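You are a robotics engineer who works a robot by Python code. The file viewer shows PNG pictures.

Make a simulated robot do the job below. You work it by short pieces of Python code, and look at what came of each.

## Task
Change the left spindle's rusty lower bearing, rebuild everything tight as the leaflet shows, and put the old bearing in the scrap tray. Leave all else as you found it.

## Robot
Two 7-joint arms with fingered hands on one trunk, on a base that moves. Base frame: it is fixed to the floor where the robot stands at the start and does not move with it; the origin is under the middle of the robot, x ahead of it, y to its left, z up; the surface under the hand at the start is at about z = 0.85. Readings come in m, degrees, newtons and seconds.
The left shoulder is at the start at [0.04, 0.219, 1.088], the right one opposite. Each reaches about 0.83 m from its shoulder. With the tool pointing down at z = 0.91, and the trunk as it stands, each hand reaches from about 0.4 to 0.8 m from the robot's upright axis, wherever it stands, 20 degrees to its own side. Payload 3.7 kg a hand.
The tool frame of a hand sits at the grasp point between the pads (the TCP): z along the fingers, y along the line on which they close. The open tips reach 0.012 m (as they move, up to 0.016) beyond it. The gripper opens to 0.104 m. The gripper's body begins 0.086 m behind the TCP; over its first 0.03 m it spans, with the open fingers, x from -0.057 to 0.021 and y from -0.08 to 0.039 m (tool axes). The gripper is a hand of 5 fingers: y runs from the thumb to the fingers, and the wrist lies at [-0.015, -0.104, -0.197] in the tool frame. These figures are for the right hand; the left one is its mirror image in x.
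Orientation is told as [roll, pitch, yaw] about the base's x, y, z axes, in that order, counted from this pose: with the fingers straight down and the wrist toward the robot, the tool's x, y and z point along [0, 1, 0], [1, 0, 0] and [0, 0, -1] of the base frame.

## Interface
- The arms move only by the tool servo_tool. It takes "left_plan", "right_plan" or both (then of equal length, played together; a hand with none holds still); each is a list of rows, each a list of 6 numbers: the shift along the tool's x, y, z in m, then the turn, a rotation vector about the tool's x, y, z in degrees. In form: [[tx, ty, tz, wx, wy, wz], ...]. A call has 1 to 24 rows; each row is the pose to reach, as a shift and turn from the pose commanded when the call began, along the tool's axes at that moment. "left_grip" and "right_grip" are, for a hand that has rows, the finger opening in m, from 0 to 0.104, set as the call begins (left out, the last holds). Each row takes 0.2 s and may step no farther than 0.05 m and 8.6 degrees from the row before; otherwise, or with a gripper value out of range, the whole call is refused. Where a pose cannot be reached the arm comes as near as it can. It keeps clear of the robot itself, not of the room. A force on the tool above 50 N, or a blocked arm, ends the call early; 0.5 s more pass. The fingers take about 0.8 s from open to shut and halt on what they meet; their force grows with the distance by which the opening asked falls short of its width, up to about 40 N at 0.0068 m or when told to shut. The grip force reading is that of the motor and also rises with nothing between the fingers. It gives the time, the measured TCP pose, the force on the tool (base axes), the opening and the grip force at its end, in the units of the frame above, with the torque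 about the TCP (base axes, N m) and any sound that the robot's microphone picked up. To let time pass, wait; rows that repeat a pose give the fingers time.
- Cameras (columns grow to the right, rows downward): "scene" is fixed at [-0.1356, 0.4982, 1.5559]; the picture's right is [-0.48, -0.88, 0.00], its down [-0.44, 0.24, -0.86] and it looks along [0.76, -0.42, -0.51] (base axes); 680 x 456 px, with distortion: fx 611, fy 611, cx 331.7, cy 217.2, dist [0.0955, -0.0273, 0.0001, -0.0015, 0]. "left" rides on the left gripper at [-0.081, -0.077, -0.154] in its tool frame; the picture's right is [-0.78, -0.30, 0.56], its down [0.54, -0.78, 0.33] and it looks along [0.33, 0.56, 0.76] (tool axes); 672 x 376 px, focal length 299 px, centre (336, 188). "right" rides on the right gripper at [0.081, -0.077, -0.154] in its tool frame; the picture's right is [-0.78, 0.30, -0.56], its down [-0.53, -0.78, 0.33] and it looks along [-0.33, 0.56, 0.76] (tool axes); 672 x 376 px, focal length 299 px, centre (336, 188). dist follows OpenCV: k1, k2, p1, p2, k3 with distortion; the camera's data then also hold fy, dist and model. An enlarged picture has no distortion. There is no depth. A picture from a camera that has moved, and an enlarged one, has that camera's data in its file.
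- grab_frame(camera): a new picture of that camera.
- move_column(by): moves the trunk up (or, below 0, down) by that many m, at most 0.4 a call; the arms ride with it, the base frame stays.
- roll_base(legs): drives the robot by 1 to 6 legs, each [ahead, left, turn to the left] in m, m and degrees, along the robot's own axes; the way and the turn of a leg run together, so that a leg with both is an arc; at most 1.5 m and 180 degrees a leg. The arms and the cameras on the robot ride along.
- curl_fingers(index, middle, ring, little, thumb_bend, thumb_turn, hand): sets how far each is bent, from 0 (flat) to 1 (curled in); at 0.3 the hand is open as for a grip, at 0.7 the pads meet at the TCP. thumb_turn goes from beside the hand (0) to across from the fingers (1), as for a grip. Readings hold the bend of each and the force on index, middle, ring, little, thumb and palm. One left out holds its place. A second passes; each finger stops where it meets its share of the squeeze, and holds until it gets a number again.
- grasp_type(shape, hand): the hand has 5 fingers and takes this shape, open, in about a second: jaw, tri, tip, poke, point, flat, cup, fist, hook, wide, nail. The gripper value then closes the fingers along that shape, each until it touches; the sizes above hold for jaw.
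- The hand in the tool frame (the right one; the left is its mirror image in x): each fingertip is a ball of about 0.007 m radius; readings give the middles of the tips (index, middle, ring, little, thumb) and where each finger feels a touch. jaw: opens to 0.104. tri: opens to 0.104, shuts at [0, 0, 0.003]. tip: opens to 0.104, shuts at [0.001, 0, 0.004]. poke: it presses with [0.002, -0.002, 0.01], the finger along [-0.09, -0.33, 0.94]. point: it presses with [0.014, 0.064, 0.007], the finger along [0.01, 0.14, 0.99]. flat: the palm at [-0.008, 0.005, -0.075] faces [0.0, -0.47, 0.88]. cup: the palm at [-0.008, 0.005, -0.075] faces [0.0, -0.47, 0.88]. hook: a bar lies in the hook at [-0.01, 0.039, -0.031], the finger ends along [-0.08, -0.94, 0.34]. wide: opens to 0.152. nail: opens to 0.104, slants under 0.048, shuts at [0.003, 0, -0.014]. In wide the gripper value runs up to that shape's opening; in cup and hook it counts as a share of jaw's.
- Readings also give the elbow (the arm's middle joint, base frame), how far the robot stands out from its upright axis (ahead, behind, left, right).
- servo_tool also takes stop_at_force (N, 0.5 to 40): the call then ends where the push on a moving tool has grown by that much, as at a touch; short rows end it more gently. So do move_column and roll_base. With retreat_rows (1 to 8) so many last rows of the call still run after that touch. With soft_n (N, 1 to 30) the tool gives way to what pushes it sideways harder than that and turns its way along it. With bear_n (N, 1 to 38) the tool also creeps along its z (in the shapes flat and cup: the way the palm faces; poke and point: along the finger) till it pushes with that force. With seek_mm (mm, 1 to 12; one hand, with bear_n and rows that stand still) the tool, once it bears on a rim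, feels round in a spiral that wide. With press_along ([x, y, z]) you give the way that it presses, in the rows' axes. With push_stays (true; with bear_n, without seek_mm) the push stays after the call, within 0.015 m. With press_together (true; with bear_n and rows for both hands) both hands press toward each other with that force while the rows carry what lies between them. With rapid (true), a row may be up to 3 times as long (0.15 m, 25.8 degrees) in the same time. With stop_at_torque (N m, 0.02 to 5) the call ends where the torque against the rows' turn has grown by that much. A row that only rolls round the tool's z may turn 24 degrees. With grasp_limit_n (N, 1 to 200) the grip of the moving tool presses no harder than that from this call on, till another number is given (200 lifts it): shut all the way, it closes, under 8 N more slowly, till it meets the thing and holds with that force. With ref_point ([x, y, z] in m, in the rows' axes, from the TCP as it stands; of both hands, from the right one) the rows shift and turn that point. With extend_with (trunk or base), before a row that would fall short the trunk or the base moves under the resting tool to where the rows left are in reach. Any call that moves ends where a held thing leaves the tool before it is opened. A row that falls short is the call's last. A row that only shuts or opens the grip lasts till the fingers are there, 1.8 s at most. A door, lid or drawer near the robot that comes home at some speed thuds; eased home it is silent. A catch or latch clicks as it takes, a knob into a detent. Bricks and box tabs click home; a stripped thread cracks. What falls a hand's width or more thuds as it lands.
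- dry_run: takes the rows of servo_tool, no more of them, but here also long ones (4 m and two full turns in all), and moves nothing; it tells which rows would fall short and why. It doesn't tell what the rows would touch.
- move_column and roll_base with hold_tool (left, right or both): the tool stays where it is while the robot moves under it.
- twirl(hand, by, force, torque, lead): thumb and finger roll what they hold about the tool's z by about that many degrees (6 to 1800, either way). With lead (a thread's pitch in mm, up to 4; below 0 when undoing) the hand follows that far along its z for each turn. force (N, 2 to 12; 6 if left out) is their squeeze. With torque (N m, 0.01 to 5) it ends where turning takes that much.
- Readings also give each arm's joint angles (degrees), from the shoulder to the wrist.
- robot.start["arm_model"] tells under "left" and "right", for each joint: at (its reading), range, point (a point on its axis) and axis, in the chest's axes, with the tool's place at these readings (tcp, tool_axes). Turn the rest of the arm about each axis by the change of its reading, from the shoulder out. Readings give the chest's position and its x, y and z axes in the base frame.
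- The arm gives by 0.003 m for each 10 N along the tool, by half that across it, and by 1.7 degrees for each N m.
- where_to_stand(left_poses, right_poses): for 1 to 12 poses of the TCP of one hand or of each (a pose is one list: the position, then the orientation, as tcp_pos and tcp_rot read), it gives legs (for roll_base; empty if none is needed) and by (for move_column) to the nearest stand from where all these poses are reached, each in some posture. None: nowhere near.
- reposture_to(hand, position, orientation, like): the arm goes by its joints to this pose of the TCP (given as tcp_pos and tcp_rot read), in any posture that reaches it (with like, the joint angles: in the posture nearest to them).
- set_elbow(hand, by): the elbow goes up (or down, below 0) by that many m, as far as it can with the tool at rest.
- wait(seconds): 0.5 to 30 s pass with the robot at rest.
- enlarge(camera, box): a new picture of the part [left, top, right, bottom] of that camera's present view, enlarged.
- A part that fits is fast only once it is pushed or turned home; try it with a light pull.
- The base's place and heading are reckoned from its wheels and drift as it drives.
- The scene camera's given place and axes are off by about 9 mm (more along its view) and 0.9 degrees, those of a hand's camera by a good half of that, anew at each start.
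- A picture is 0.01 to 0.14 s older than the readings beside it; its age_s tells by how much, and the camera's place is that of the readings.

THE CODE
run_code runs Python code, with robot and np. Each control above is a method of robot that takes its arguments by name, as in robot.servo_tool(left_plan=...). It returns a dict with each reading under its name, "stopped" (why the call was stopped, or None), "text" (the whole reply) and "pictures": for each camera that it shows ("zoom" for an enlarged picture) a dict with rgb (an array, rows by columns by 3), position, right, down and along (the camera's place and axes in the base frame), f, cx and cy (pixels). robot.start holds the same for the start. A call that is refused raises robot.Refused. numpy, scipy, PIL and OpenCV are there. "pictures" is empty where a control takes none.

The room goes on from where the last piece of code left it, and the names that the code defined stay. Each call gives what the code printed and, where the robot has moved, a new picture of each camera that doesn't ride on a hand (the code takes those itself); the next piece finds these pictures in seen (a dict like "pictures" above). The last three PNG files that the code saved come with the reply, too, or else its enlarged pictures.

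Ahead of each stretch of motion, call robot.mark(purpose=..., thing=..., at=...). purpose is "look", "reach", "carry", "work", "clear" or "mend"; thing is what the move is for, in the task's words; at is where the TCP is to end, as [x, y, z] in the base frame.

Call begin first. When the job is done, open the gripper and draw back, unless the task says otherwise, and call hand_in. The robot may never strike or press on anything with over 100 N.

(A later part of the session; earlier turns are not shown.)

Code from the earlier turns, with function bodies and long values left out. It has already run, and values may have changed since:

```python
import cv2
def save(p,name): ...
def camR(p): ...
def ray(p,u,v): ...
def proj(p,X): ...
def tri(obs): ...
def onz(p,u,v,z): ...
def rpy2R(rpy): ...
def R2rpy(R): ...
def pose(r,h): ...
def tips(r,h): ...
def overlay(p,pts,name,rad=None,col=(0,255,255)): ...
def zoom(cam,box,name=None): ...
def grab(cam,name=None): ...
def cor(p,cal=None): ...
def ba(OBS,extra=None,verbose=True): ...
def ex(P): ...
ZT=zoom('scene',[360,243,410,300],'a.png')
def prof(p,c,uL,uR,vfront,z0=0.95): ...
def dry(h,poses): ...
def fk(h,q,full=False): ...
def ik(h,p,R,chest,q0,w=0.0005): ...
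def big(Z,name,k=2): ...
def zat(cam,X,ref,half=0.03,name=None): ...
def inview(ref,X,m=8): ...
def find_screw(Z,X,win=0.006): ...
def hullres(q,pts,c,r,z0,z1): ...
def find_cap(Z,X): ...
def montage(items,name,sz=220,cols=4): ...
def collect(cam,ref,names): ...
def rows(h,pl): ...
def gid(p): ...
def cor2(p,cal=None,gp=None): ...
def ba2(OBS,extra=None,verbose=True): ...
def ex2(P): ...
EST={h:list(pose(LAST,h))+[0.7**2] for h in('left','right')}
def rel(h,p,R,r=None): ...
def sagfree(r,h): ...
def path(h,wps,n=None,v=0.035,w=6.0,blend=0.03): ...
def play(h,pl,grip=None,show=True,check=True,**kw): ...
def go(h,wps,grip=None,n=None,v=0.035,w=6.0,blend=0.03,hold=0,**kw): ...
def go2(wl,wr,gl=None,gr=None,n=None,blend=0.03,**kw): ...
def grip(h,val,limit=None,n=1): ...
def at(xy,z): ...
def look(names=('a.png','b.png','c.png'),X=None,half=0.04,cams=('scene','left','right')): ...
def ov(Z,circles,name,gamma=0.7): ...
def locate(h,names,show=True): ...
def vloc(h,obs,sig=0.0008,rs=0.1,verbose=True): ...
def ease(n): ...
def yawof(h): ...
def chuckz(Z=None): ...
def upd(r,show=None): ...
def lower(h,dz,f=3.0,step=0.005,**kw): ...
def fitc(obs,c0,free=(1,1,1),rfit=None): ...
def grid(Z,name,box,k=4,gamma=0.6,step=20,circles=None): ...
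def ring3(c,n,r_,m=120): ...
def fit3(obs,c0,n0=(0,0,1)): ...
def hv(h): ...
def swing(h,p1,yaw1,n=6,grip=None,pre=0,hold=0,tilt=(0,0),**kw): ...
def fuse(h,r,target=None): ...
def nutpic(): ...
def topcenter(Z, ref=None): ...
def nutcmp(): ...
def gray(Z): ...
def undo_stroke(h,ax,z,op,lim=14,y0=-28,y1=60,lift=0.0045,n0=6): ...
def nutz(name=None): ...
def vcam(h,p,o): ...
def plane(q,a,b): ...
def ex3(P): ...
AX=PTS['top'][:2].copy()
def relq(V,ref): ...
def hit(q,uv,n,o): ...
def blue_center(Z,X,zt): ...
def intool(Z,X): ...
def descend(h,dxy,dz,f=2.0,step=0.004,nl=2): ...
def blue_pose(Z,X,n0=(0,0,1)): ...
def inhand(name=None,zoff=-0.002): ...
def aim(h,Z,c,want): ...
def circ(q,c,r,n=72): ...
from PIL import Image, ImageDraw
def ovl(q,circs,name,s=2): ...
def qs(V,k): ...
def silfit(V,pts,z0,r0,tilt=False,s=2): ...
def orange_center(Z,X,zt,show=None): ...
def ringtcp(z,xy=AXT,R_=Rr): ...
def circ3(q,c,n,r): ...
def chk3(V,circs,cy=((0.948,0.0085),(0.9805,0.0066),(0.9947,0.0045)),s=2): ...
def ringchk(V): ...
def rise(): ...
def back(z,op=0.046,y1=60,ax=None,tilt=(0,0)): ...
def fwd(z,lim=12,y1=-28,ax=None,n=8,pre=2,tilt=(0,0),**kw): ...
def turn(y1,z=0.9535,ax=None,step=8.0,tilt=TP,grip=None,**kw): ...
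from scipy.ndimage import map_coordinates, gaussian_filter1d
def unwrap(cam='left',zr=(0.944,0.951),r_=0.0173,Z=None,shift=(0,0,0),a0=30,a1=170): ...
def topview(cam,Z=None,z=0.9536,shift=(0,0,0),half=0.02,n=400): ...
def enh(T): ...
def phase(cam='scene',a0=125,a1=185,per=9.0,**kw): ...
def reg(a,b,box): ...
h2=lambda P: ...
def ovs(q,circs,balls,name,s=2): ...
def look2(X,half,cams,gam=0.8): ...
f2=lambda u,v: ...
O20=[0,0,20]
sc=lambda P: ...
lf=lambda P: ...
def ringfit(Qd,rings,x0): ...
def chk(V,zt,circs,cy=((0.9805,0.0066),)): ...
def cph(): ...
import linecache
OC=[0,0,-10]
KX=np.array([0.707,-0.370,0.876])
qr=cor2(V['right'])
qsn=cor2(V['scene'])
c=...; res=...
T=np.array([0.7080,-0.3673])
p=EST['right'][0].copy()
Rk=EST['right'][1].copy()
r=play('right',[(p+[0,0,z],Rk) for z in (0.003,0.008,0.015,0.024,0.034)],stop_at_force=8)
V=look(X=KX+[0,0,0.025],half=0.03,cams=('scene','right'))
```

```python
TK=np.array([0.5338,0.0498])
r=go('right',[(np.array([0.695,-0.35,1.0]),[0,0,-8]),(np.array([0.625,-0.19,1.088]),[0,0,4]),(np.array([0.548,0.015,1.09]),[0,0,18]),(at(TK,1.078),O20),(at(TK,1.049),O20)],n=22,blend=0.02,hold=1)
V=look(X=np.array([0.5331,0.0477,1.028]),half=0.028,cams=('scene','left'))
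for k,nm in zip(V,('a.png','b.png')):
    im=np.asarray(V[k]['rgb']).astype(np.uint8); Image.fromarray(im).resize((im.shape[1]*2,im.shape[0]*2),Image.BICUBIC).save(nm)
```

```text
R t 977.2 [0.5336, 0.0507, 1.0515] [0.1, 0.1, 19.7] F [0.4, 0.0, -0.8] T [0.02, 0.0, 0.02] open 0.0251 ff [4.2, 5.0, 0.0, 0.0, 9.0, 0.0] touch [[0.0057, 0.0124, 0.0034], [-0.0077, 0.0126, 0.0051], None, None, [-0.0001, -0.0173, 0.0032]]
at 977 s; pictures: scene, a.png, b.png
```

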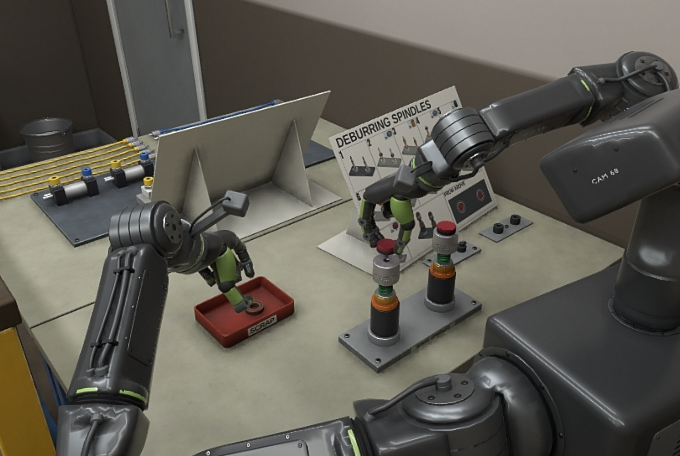

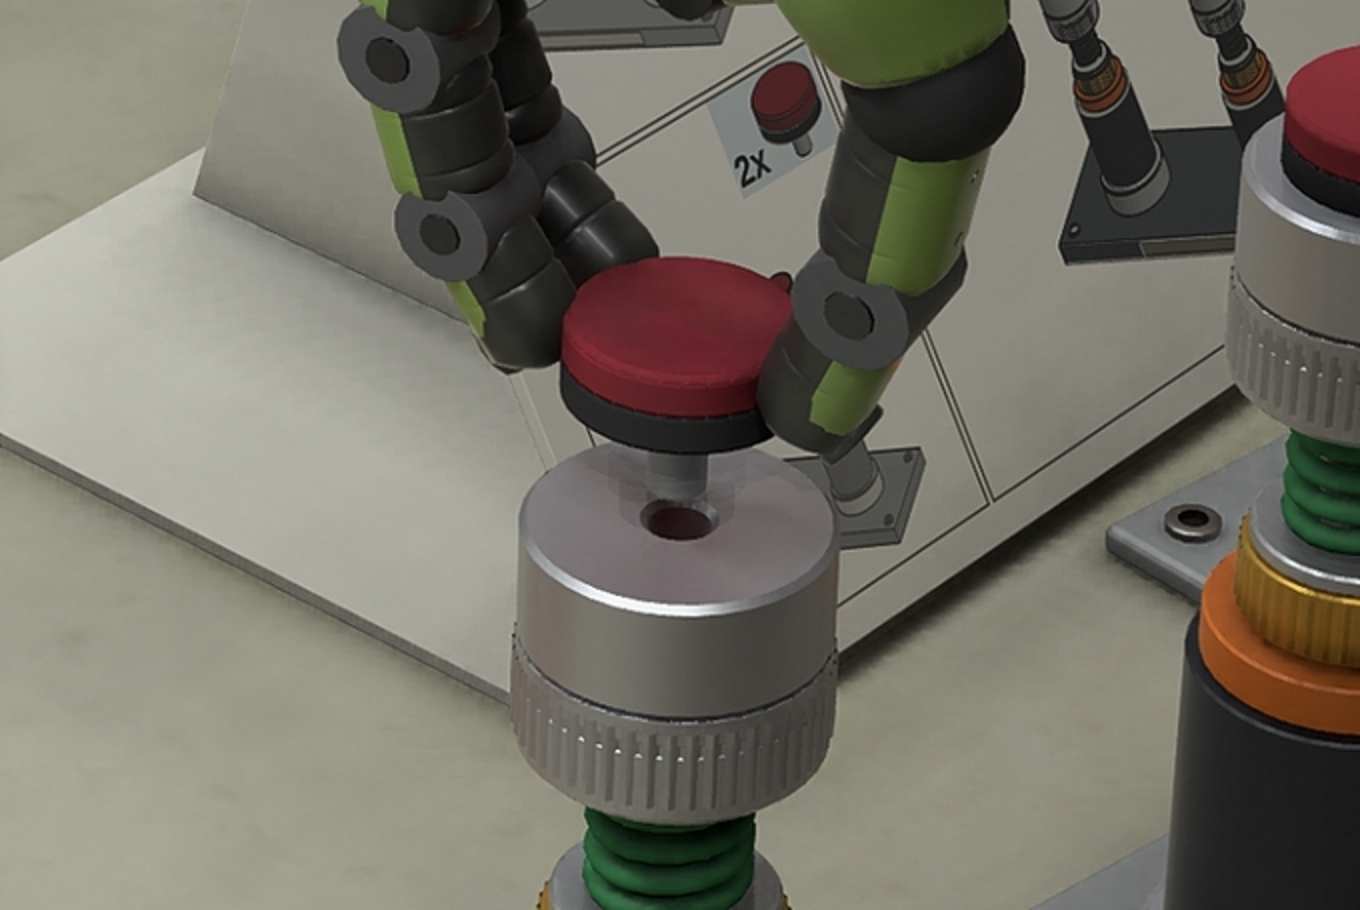

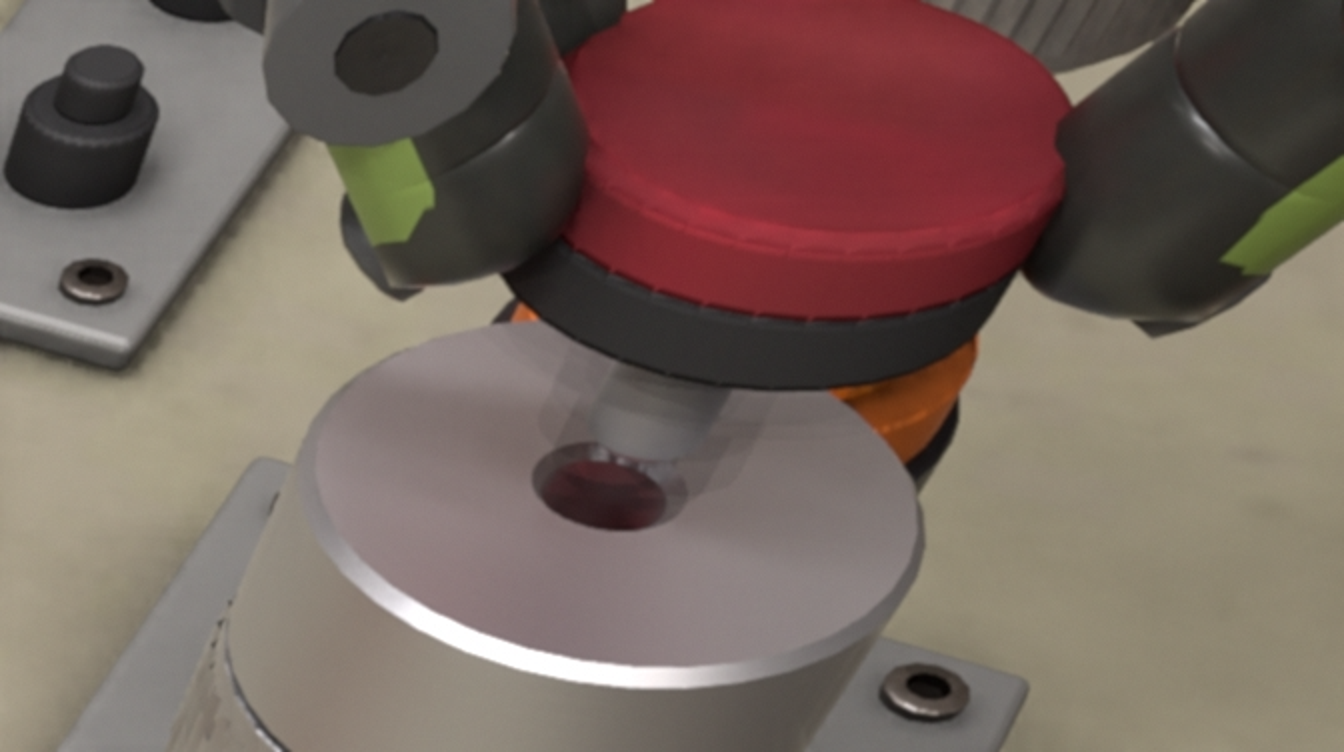

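```python
HX=np.array([0.5331,0.0477,1.0182])
Q=relq(V,{'scene':(f2(680,519),HX),'left':(f2(609,486),HX)})
a,e=tri([(Q['scene'],*f2(677,480)),(Q['left'],*f2(649,424))]); b,e2=tri([(Q['scene'],*f2(683,318)),(Q['left'],*f2(817,106))]); print((a-HX)*1000,e,(b-HX)*1000,e2)
SHIFT={k:tuple((Q[k]['position']-cor2(V[k])['position'])*1000) for k in Q}
chk(V,b[2],[(0,0.0152),(-0.006,0.016),(-0.011,0.0157),(a[2]-b[2],0.0038)],cy=((1.0182,0.005),(1.0182,0.0205)))
```

```text
scene shift [ 0.   0.1 -0. ]
left shift [-0.3 -0.2  0.2]
[-0.647   1.2018  6.8823] [0.0001, 0.0001] [-0.5146  1.0706 32.4714] [0.0002, 0.0002]
at 977 s; pictures: a.png, b.png
```

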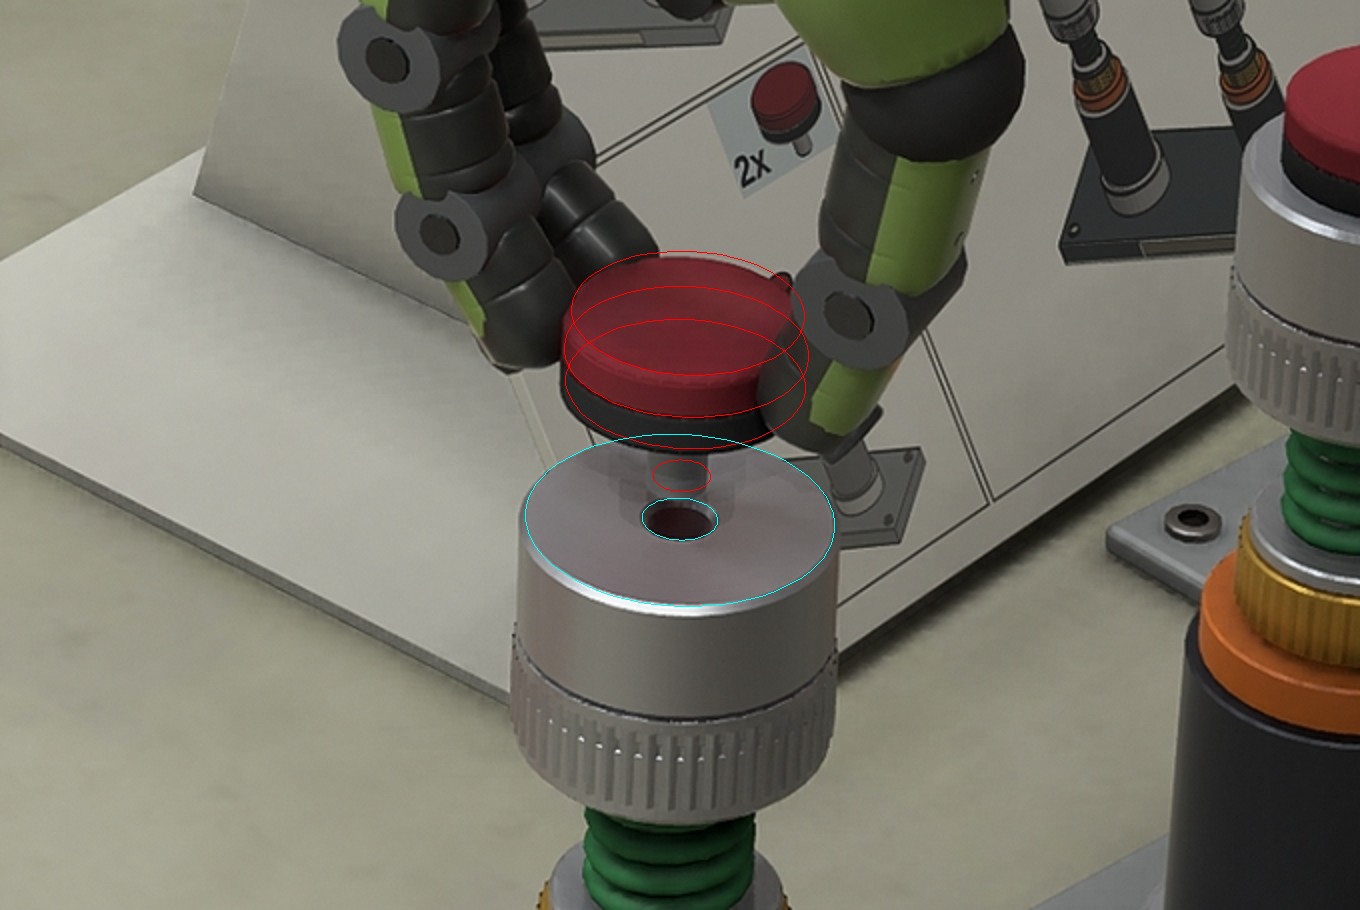

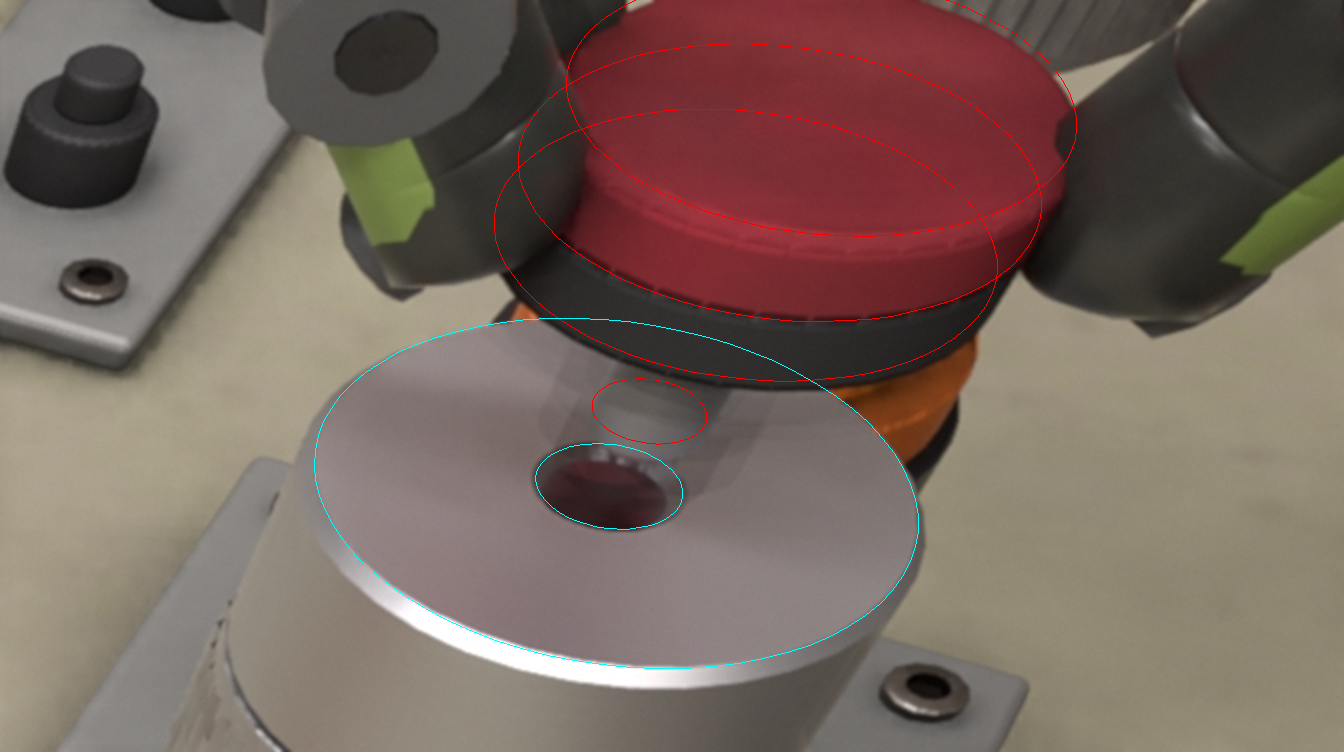

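```python
r=descend('right',np.array([0.0005,-0.001]),0.025,f=4.0,step=0.0025,nl=1)
print(r['text'][-300:])
V=look(X=np.array([0.5331,0.0477,1.022]),half=0.028,cams=('scene','left'))
chk(V,1.0297,[(0,0.0152),(-0.006,0.016),(-0.0115,0.0157)],cy=((1.0182,0.0205),))
```

```text
R t 979.9 [0.5338, 0.0482, 1.029] [0.1, 0.0, 19.7] F [-0.5, 2.2, 1.4] T [0.01, 0.0, -0.01] open 0.0248 ff [6.3, 5.8, 0.0, 0.1, 12.1, 0.0] touch [[0.0065, 0.0135, 0.0055], [-0.0075, 0.0132, 0.0033], None, None, [-0.0001, -0.017, 0.0025]]
STOPPED: stopped in row 10 (right hand): the force on the tool changed by as much as was asked; the commanded pose now lies on the row's line, as far along as 
.594, 0.349]
chest position: [0.1259, 0.0025, 1.087]
chest axes: [[1.0, -0.0013, -0.0011], [0.0013, 1.0, -0.0021], [0.0011, 0.0021, 1.0]]
stopped in row 10 (right hand): the force on the tool changed by as much as was asked; the commanded pose now lies on the row's line, as far along as the tool got
at 980 s; pictures: scene, a.png, b.png
```

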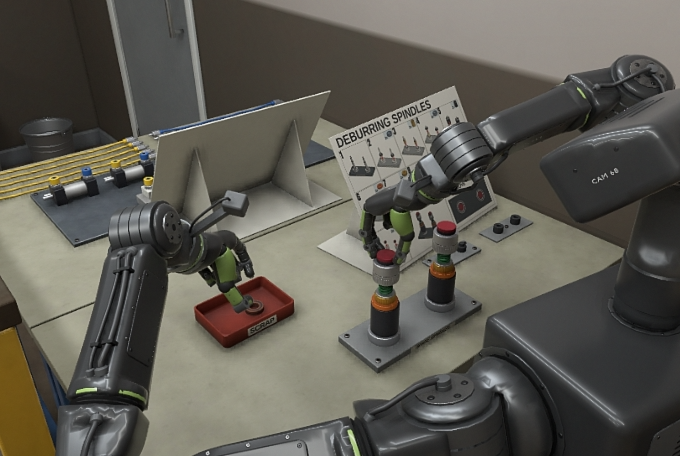

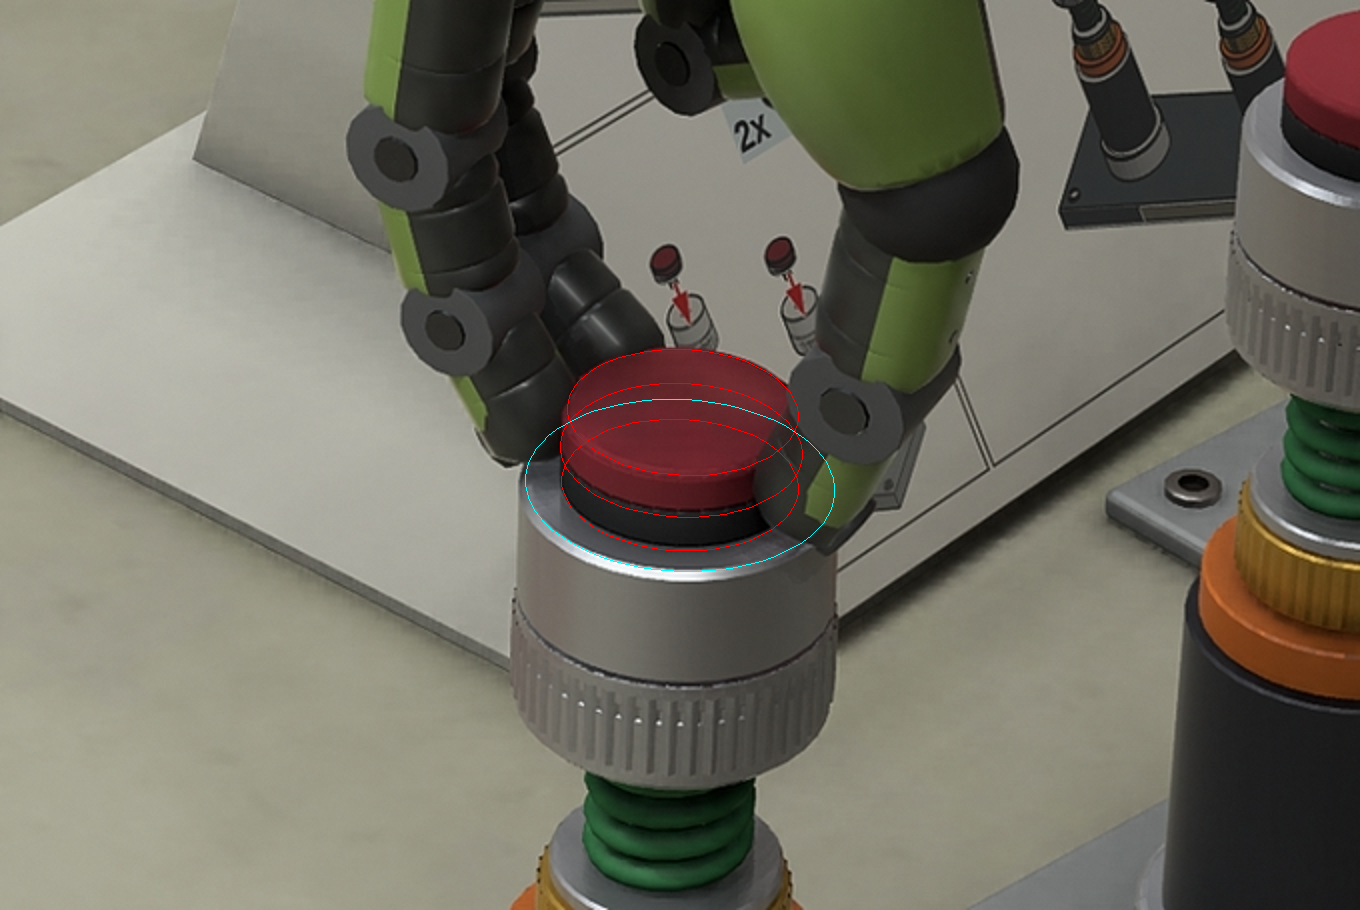

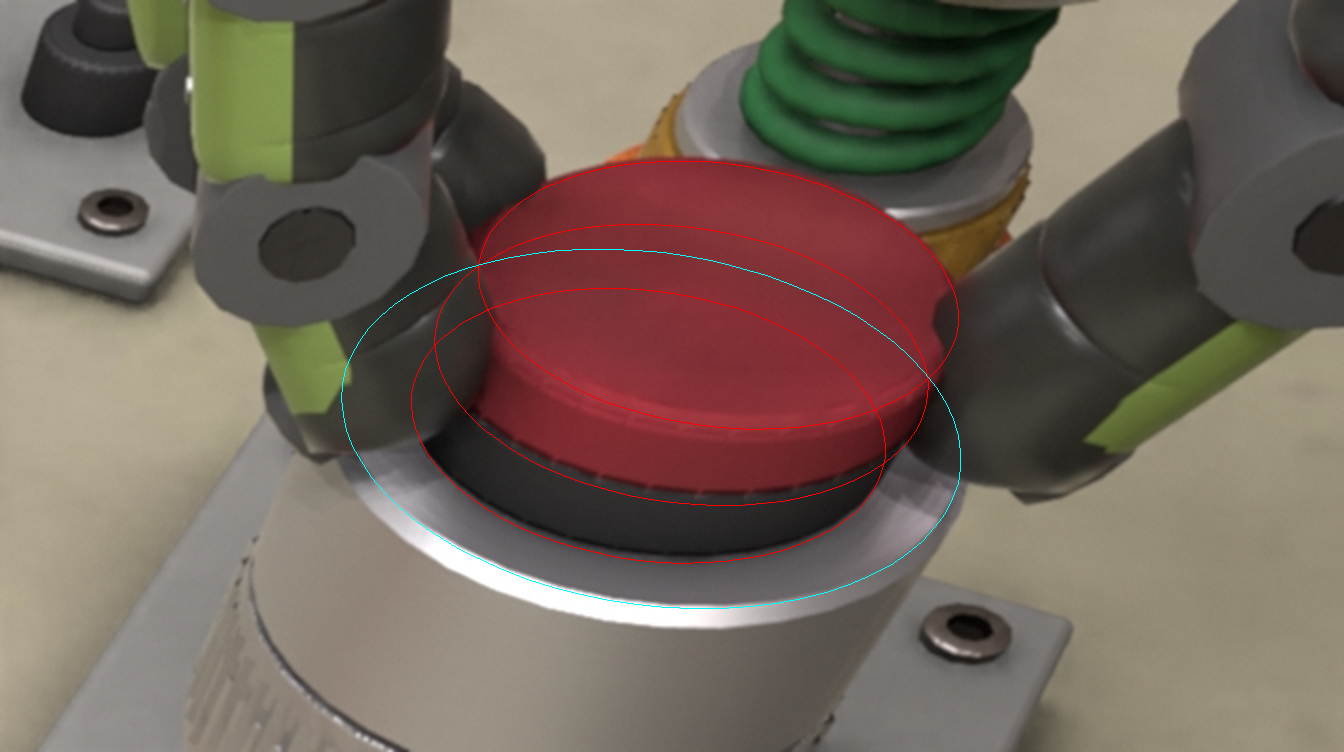

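```python
robot.mark(purpose='work',thing='press the red cap home',at=[0.5338,0.049,1.028])
def capz(Z=None):
    Z=Z or zat('scene',at(AX,1.022),grab('scene'),0.028); im=np.asarray(Z['rgb']).astype(np.float32)
    y=(im[...,0]-0.5*(im[...,1]+im[...,2]))[:,325:350].mean(1); d=-np.diff(gaussian_filter1d(y,0.8)); v=235+np.argmax(d[235:275]); w=np.clip(d[v-2:v+3],0,None); vv=(w*np.arange(v-2,v+3)).sum()/w.sum()
    q=cor2(Z); s=proj(q,at(AX,1.022))[0,1]-proj(q,at(AX,1.023))[0,1]; return round(float(vv),2),round(float(s),2)
print(capz())
r=upd(robot.servo_tool(right_plan=[[0]*6]*8,right_grip=0.0,grasp_limit_n=22,bear_n=13),'right'); fuse('right',r); print(r['text'][-300:]); print(capz())
V=look(X=np.array([0.5331,0.0477,1.022]),half=0.028,cams=('scene','left'))
chk(V,1.0297,[(0,0.0152),(-0.006,0.016),(-0.0115,0.0157)],cy=((1.0182,0.0205),))
```

```text
(253.91, 3.14)
R t 981.7 [0.5336, 0.0491, 1.029] [0.2, -0.7, 19.5] F [-0.65, 1.05, 10.86] T [0.06, -0.16, -0.07] open 0.0228 ff [14.4, 13.2, 0.0, 0.0, 21.8, 0.0] touch [[0.006, 0.0157, 0.0083], [-0.0078, 0.0132, 0.0053], None, None, [-0.0004, -0.0169, 0.0028]]
 allow a turn about the tool's z of: [120.0, -50.0]
trunk travel left (down, up): [-0.325, 0.146]
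robot x, y, heading: [0.1244, 0.0018, -0.0]
stands out: [0.494, 0.387, 0.594, 0.35]
chest position: [0.1245, 0.0027, 1.0873]
chest axes: [[1.0, -0.0014, 0.0], [0.0014, 1.0, -0.0018], [0.0, 0.0018, 1.0]]
(255.23, 3.14)
at 982 s; pictures: scene, a.png, b.png
```

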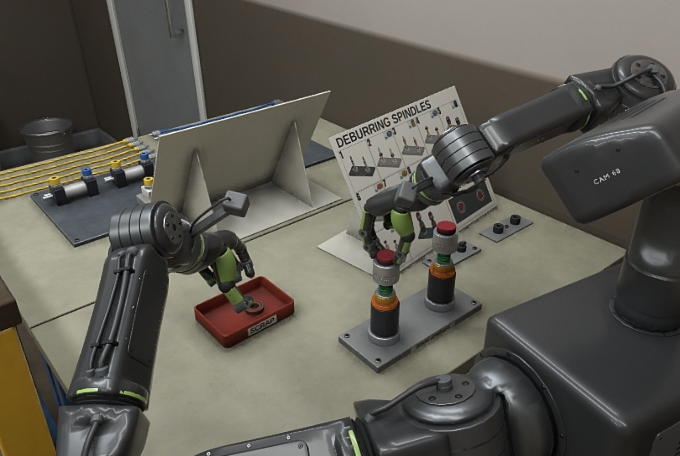

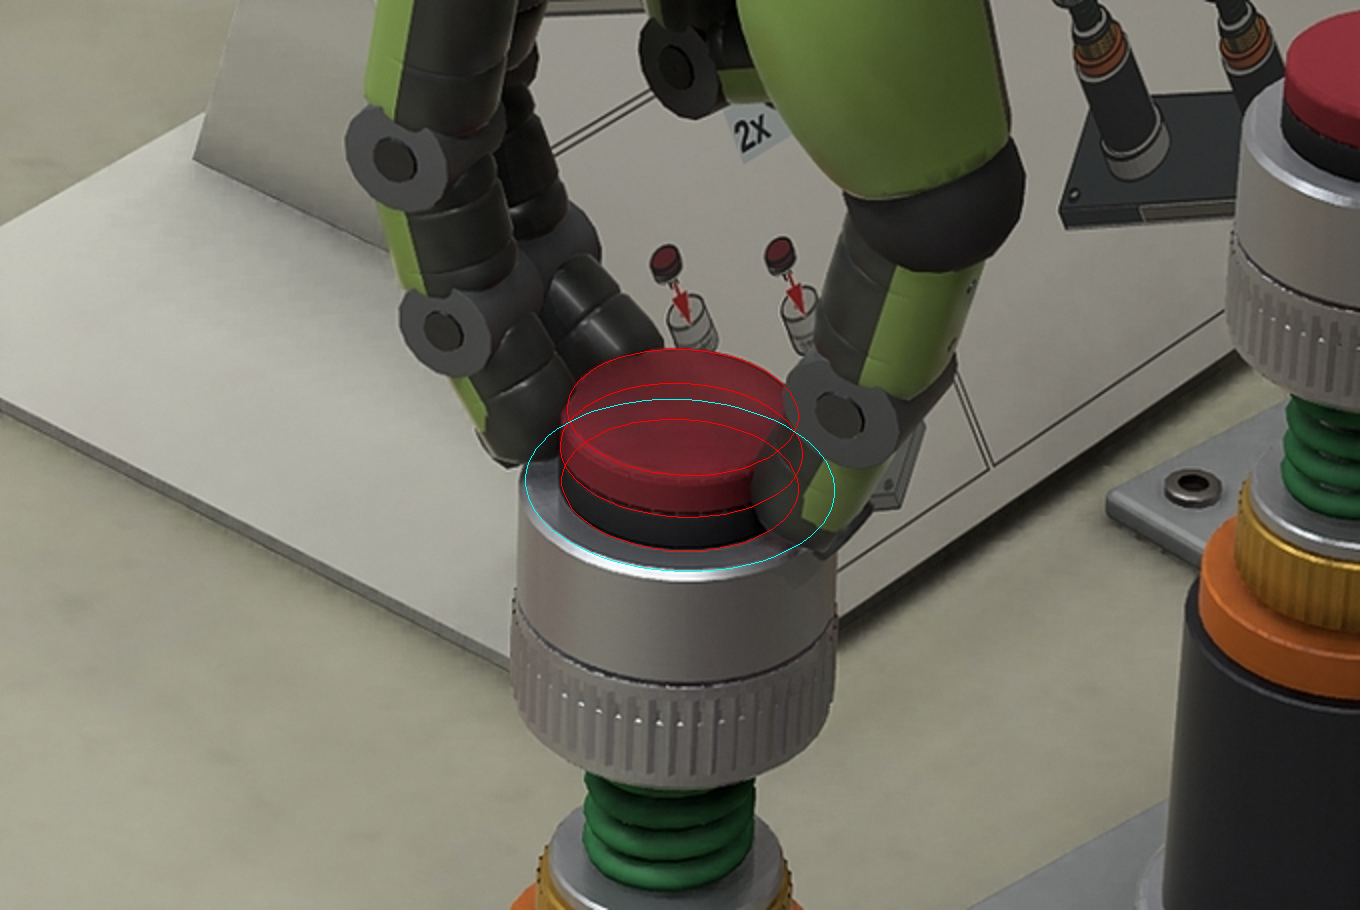

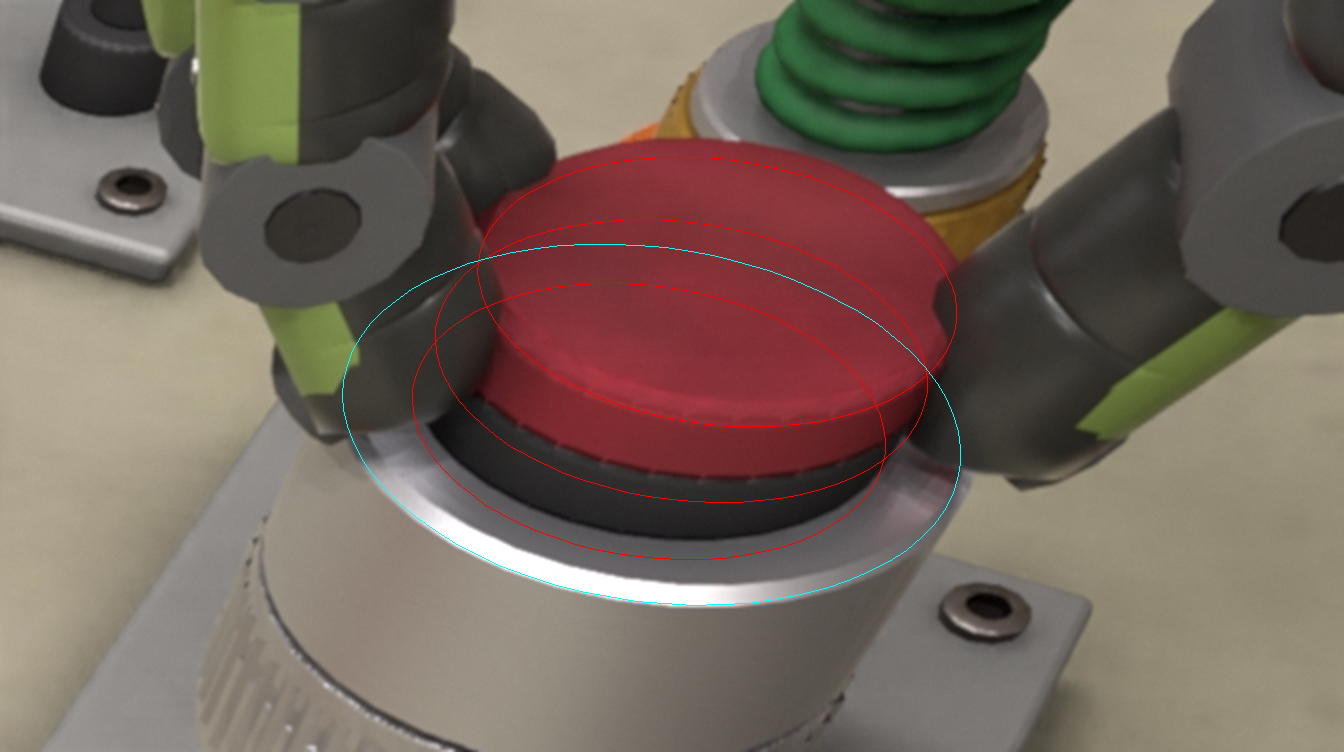

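```python
cands=[]
for k,v in list(globals().items()):
    if isinstance(v,dict) and 'rgb' in v and 'position' in v and np.linalg.norm(np.array(v['position'])-[-0.1356,0.4982,1.5559])<0.02:
        try:
            uv=proj(cor2(v),at(AX,1.025))[0]; print(k,round(v['f']),np.round(uv)); cands.append(k)
        except Exception as e: print(k,e)
```

```text
Z 2634 [218. 175.]
S0 611 [386. 257.]
ZS 1647 [264. 139.]
ZB 5092 [2690. -470.]
ZP 3487 [-188.  323.]
Z1 3494 [-524.  947.]
ZT 4890 [352. 110.]
ZU 4308 [ 365. -198.]
ZV 5587 [ 344. 1157.]
S1 611 [386. 257.]
Zt 3502 [-275. 1035.]
S2 611 [386. 257.]
S3 611 [386. 257.]
Zs 3656 [349.  18.]
VS0 3653 [343. 149.]
Z1_ 3671 [346.  88.]
q1 3656 [400.  58.]
N0 3656 [349.  18.]
_ 3656 [349.  18.]
qZ 1379 [942.  32.]
Zx 3656 [349.  18.]
qsn 3675 [-282.  470.]
at 982 s; pictures: none, as the robot has not moved
```

```python
def rewarp(A,Bq):
    """picture A seen through the pinhole of Bq (same place)"""
    def K(q): return np.array([[q['f'],0,q['cx']],[0,q['f'],q['cy']],[0,0,1.]])
    def Rm_(q): return np.array([q['right'],q['down'],q['along']],float)
    Hh=K(Bq)@Rm_(Bq)@np.linalg.inv(Rm_(A))@np.linalg.inv(K(A)); h,w=np.asarray(Bq['rgb']).shape[:2]
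    return cv2.warpPerspective(np.asarray(A['rgb']).astype(np.uint8),Hh,(w,h),flags=cv2.INTER_CUBIC)
Zn_=zat('scene',at(AX,1.022),grab('scene'),0.028); O_=dict(Zn_); O_['rgb']=rewarp(ZT,Zn_)
print('orig',capz(O_),'now',capz(Zn_))
def brow(Z):
    im=np.asarray(Z['rgb']).astype(np.float32); y=gaussian_filter1d(im.mean(2)[:,315:345].mean(1),0.8); v=275+np.argmax(y[275:300]); w=np.clip(y[v-3:v+4]-y[v-3:v+4].min(),0,None); return round(float((w*np.arange(v-3,v+4)).sum()/w.sum()),2)
print('chuck edge orig',brow(O_),'now',brow(Zn_))
Image.fromarray(np.hstack([O_['rgb'][150:400,230:450],np.asarray(Zn_['rgb'])[150:400,230:450]]).astype(np.uint8)).resize((1320,750),Image.BICUBIC).save('a.png')
```

```text
orig (255.88, 3.14) now (255.23, 3.14)
chuck edge orig 286.06 now 286.5
at 982 s; pictures: a.png
```

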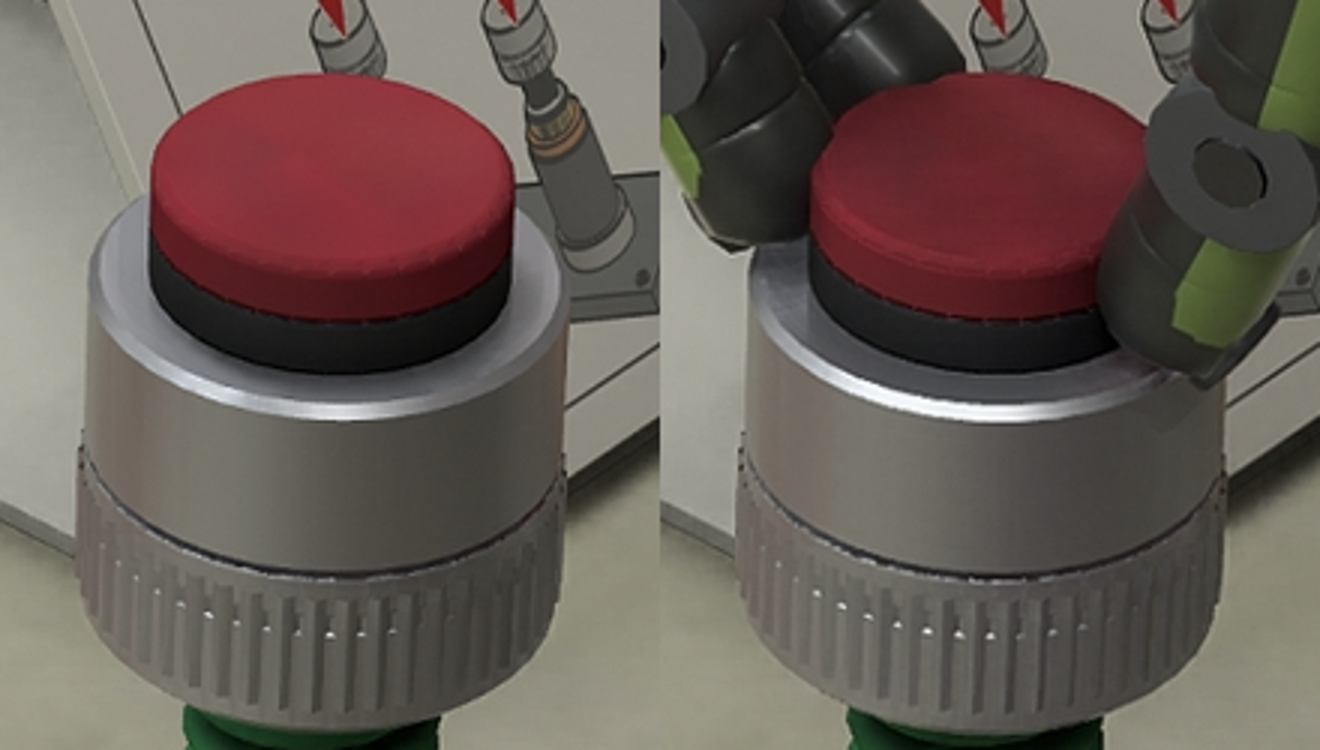

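```python
TK=np.array([0.5333,0.0492]); R20=rpy2R(O20)
r=play('right',[(at(TK,1.029),R20),(at(TK,1.031),R20),(at(TK,1.039),R20),(at(TK,1.048),R20)],grip=0.036)
print(capz())
r=play('right',[(at(TK,1.048),R20)]*3,grip=0.004); print(r['right_fingertips'])
r=descend('right',np.zeros(2),0.009,f=3.0,step=0.003); print(capz())
r=upd(robot.servo_tool(right_plan=[[0]*6]*8,bear_n=18),'right'); fuse('right',r); print(capz())
V=look(X=np.array([0.5331,0.0477,1.022]),half=0.028,cams=('scene','left')); print(brow(V['scene']))
```

```text
R t 983.0 [0.5343, 0.0496, 1.0449] [-0.5, 0.8, 20.6] F [-0.5, -0.2, 0.3] T [-0.02, -0.01, 0.0] open 0.0373 ff [0.0, 0.1, 0.1, 0.0, 0.1, 0.1] touch None
(256.73, 3.14)
R t 984.1 [0.5328, 0.0482, 1.0464] [-0.1, 0.5, 20.2] F [0.03, -0.01, 0.19] T [-0.02, 0.03, 0.01] open 0.0123 ff [0.0, 0.0, 0.0, 0.1, 0.0, 0.1] touch None
[[0.0083, 0.0123, 0.0046], [-0.0092, 0.0114, 0.0032], [-0.0248, -0.0078, -0.0546], [-0.0349, -0.008, -0.0621], [-0.0002, -0.014, 0.0029]]
R t 985.5 [0.5323, 0.0484, 1.0414] [-0.1, 0.5, 20.2] F [-0.7, -1.2, 1.9] T [-0.02, 0.0, -0.01] open 0.0038 ff [1.9, 0.0, 0.1, 0.0, 1.0, 0.0] touch [[0.0051, 0.0118, 0.0118], None, None, None, [0.0026, -0.0147, 0.0126]]
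STOPPED: stopped in row 3 (right hand): the force on the tool changed by as much as was asked; the commanded pose now lies on the row's line, as far along as t
(256.78, 3.14)
R t 987.6 [0.5319, 0.05, 1.0407] [0.0, 0.1, 20.1] F [-0.31, -1.86, 15.76] T [0.08, -0.07, -0.04] open 0.0063 ff [9.8, 0.1, 0.0, 0.0, 3.4, 0.0] touch [[0.0053, 0.0089, 0.0114], None, None, None, [0.0023, -0.0111, 0.0104]]
(256.91, 3.14)
286.5
at 988 s; pictures: scene, a.png, b.png
```

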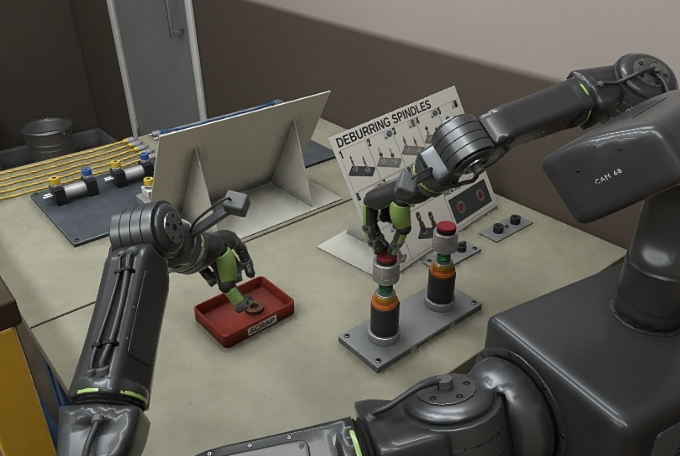

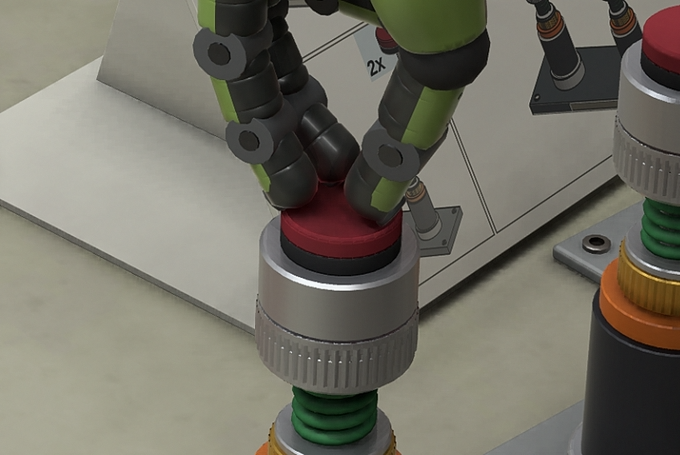

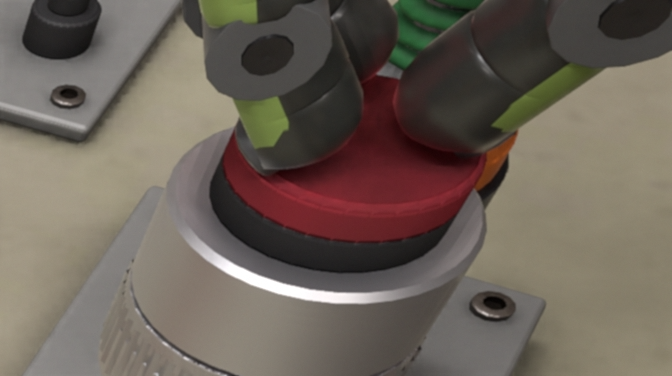

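```python
robot.mark(purpose='work',thing='check the red cap with a light pull',at=[0.5333,0.0492,1.031])
r=play('right',[(at(TK,1.043),R20),(at(TK,1.047),R20)])
r=play('right',[(at(TK,1.047),R20)]*2+[(at(TK,z),R20) for z in (1.043,1.036,1.0305,1.0305)],grip=0.042); print(capz())
r=grip('right',0.0,limit=8,n=4); c0=capz(); print(c0)
p=EST['right'][0].copy(); Rk=EST['right'][1].copy()
for dz in (0.0008,0.0016,0.0024):
    r=play('right',[(p+[0,0,dz],Rk)]*3); c=capz(); print(dz,c,r.get('right_mean force'))
    if c0[0]-c[0]>1.2 or r['right_mean force'][2]<-2.0: break
V=look(X=np.array([0.5331,0.0477,1.022]),half=0.028,cams=('scene','left'))
```

```text
R t 988.3 [0.5355, 0.0507, 1.0409] [0.3, -0.2, 20.0] F [0.8, -0.6, 4.3] T [-0.02, 0.01, -0.03] open 0.005 ff [0.0, 0.3, 0.1, 0.0, 2.8, 0.1] touch [None, [-0.01, 0.0068, 0.0112], None, None, [0.0038, -0.0101, 0.0117]]
STOPPED: stopped in row 2 (right hand): the held thing left the tool; the commanded pose is now the measured one
R t 989.7 [0.5335, 0.0493, 1.0287] [0.2, -0.1, 20.1] F [-0.2, 0.0, -0.6] T [-0.01, 0.01, 0.01] open 0.0433 ff [0.0, 0.0, 0.0, 0.0, 0.1, 0.0] touch None
(256.81, 3.14)
R t 991.6 [0.5338, 0.0493, 1.029] [0.3, -0.1, 20.0] F [0.08, 0.09, 0.29] T [-0.01, 0.03, 0.0] open 0.0253 ff [3.6, 4.0, 0.0, 0.1, 7.3, 0.0] touch [[0.0062, 0.0134, 0.0028], [-0.0069, 0.0135, 0.0034], None, None, [-0.0004, -0.0154, 0.0033]]
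  tips [0.0081, 0.018, 0.002] [0.0007, -0.0211, 0.0023]
(255.91, 3.14)
R t 992.4 [0.5347, 0.0482, 1.0319] [0.3, -0.1, 20.0] F [0.47, 0.03, -0.59] T [-0.02, -0.01, -0.03] open 0.0248 ff [3.1, 4.2, 0.1, 0.0, 7.0, 0.0] touch [[0.0077, 0.014, 0.0047], [-0.0072, 0.0128, 0.0045], None, None, [-0.0003, -0.016, 0.0033]]
0.0008 (255.03, 3.14) [0.47, 0.03, -0.59]
R t 993.0 [0.533, 0.0489, 1.0313] [0.3, -0.1, 20.0] F [0.14, -0.08, -0.1] T [-0.01, -0.03, 0.01] open 0.0248 ff [3.3, 4.5, 0.0, 0.1, 6.9, 0.0] touch [[0.0076, 0.014, 0.0043], [-0.007, 0.0139, 0.0034], None, None, [-0.0002, -0.0161, 0.0023]]
0.0016 (255.88, 3.14) [0.14, -0.08, -0.1]
R t 993.7 [0.5325, 0.0496, 1.0327] [0.3, -0.1, 20.0] F [0.75, 0.16, -0.02] T [-0.01, 0.0, 0.0] open 0.0246 ff [3.1, 4.7, 0.0, 0.0, 6.9, 0.1] touch [[0.0068, 0.0134, 0.004], [-0.0066, 0.0139, 0.004], None, None, [0.0004, -0.0162, 0.0032]]
0.0024 (254.24, 3.14) [0.75, 0.16, -0.02]
at 994 s; pictures: scene, a.png, b.png
```

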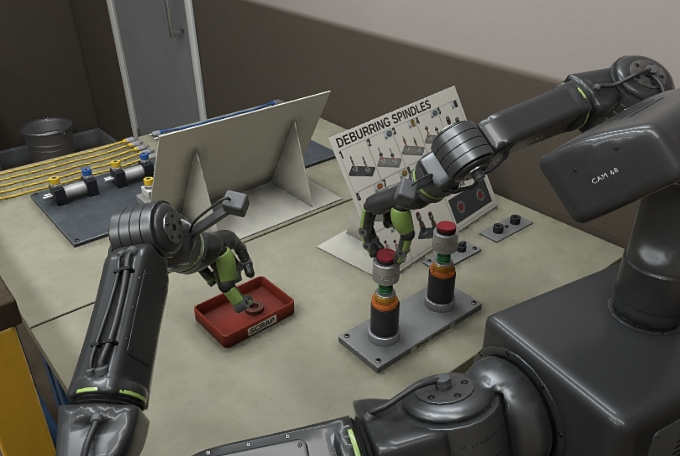

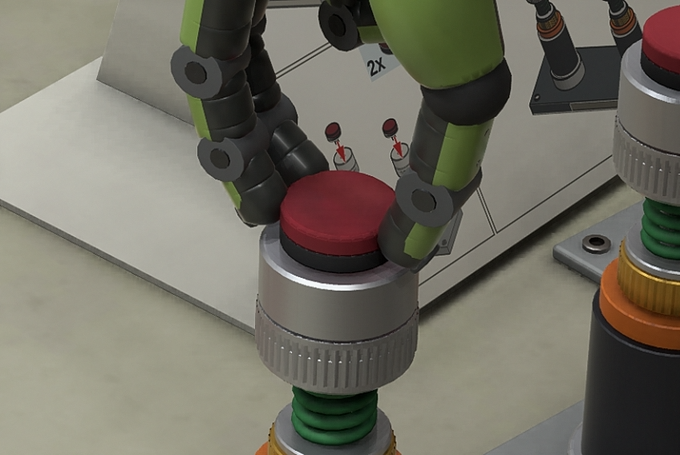

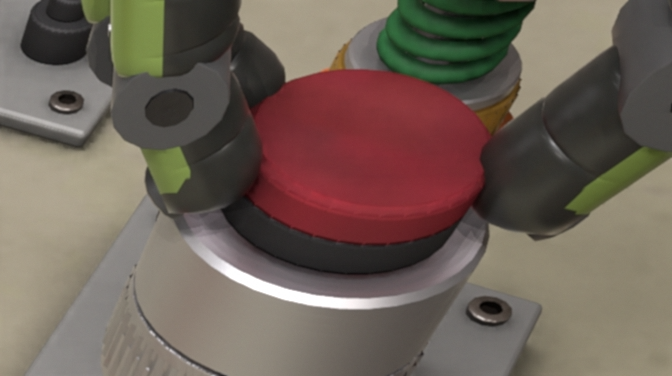

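```python
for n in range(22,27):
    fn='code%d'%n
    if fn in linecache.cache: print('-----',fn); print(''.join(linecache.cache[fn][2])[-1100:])
ref=grab('scene')
Z=robot.enlarge(camera='scene',box=[335,150,500,275])['pictures']['zoom']; Image.fromarray(np.asarray(Z['rgb']).astype(np.uint8)).resize((1360,int(1360*Z['rgb'].shape[0]/Z['rgb'].shape[1])),Image.BICUBIC).save('a.png')
for k,nm in (('ZP','b.png'),('ZV','c.png')): save(globals()[k],nm)
```

```text
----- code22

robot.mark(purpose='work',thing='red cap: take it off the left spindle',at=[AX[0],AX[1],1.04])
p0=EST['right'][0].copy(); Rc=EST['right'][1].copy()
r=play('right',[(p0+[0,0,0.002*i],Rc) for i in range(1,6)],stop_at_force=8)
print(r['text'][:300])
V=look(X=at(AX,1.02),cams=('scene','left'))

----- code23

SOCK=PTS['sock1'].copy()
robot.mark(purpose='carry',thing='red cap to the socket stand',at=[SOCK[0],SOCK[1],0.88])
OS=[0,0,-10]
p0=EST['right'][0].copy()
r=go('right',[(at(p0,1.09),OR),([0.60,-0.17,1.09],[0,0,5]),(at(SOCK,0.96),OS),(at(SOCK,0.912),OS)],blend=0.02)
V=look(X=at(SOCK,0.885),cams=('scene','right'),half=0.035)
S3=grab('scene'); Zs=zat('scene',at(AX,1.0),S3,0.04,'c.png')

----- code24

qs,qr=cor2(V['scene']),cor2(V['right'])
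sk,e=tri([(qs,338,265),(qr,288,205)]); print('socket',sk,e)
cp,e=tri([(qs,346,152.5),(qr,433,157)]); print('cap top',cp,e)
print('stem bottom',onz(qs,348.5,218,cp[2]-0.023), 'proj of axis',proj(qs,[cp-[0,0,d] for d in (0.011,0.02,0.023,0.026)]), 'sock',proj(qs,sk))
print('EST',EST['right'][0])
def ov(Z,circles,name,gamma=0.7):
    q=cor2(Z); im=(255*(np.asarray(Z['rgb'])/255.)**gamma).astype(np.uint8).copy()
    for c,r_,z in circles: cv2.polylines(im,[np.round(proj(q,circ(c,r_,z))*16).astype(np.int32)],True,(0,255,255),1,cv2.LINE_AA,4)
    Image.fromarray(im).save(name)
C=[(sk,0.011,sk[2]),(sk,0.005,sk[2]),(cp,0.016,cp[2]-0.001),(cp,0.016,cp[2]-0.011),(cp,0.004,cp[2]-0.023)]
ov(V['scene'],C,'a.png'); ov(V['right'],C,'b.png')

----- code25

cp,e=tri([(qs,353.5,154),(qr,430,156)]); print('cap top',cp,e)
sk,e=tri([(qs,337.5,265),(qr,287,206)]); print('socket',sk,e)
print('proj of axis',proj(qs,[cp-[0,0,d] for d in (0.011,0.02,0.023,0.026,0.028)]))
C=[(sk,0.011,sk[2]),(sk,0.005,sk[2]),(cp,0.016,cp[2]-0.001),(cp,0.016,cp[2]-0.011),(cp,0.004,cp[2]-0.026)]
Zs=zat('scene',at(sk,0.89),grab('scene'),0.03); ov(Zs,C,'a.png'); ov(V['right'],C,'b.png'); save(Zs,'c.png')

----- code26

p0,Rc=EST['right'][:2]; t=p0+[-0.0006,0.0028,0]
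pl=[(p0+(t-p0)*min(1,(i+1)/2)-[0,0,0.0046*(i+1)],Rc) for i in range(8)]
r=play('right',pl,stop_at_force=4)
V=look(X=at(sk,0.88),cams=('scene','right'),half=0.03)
at 994 s; pictures: a.png, b.png, c.png
```

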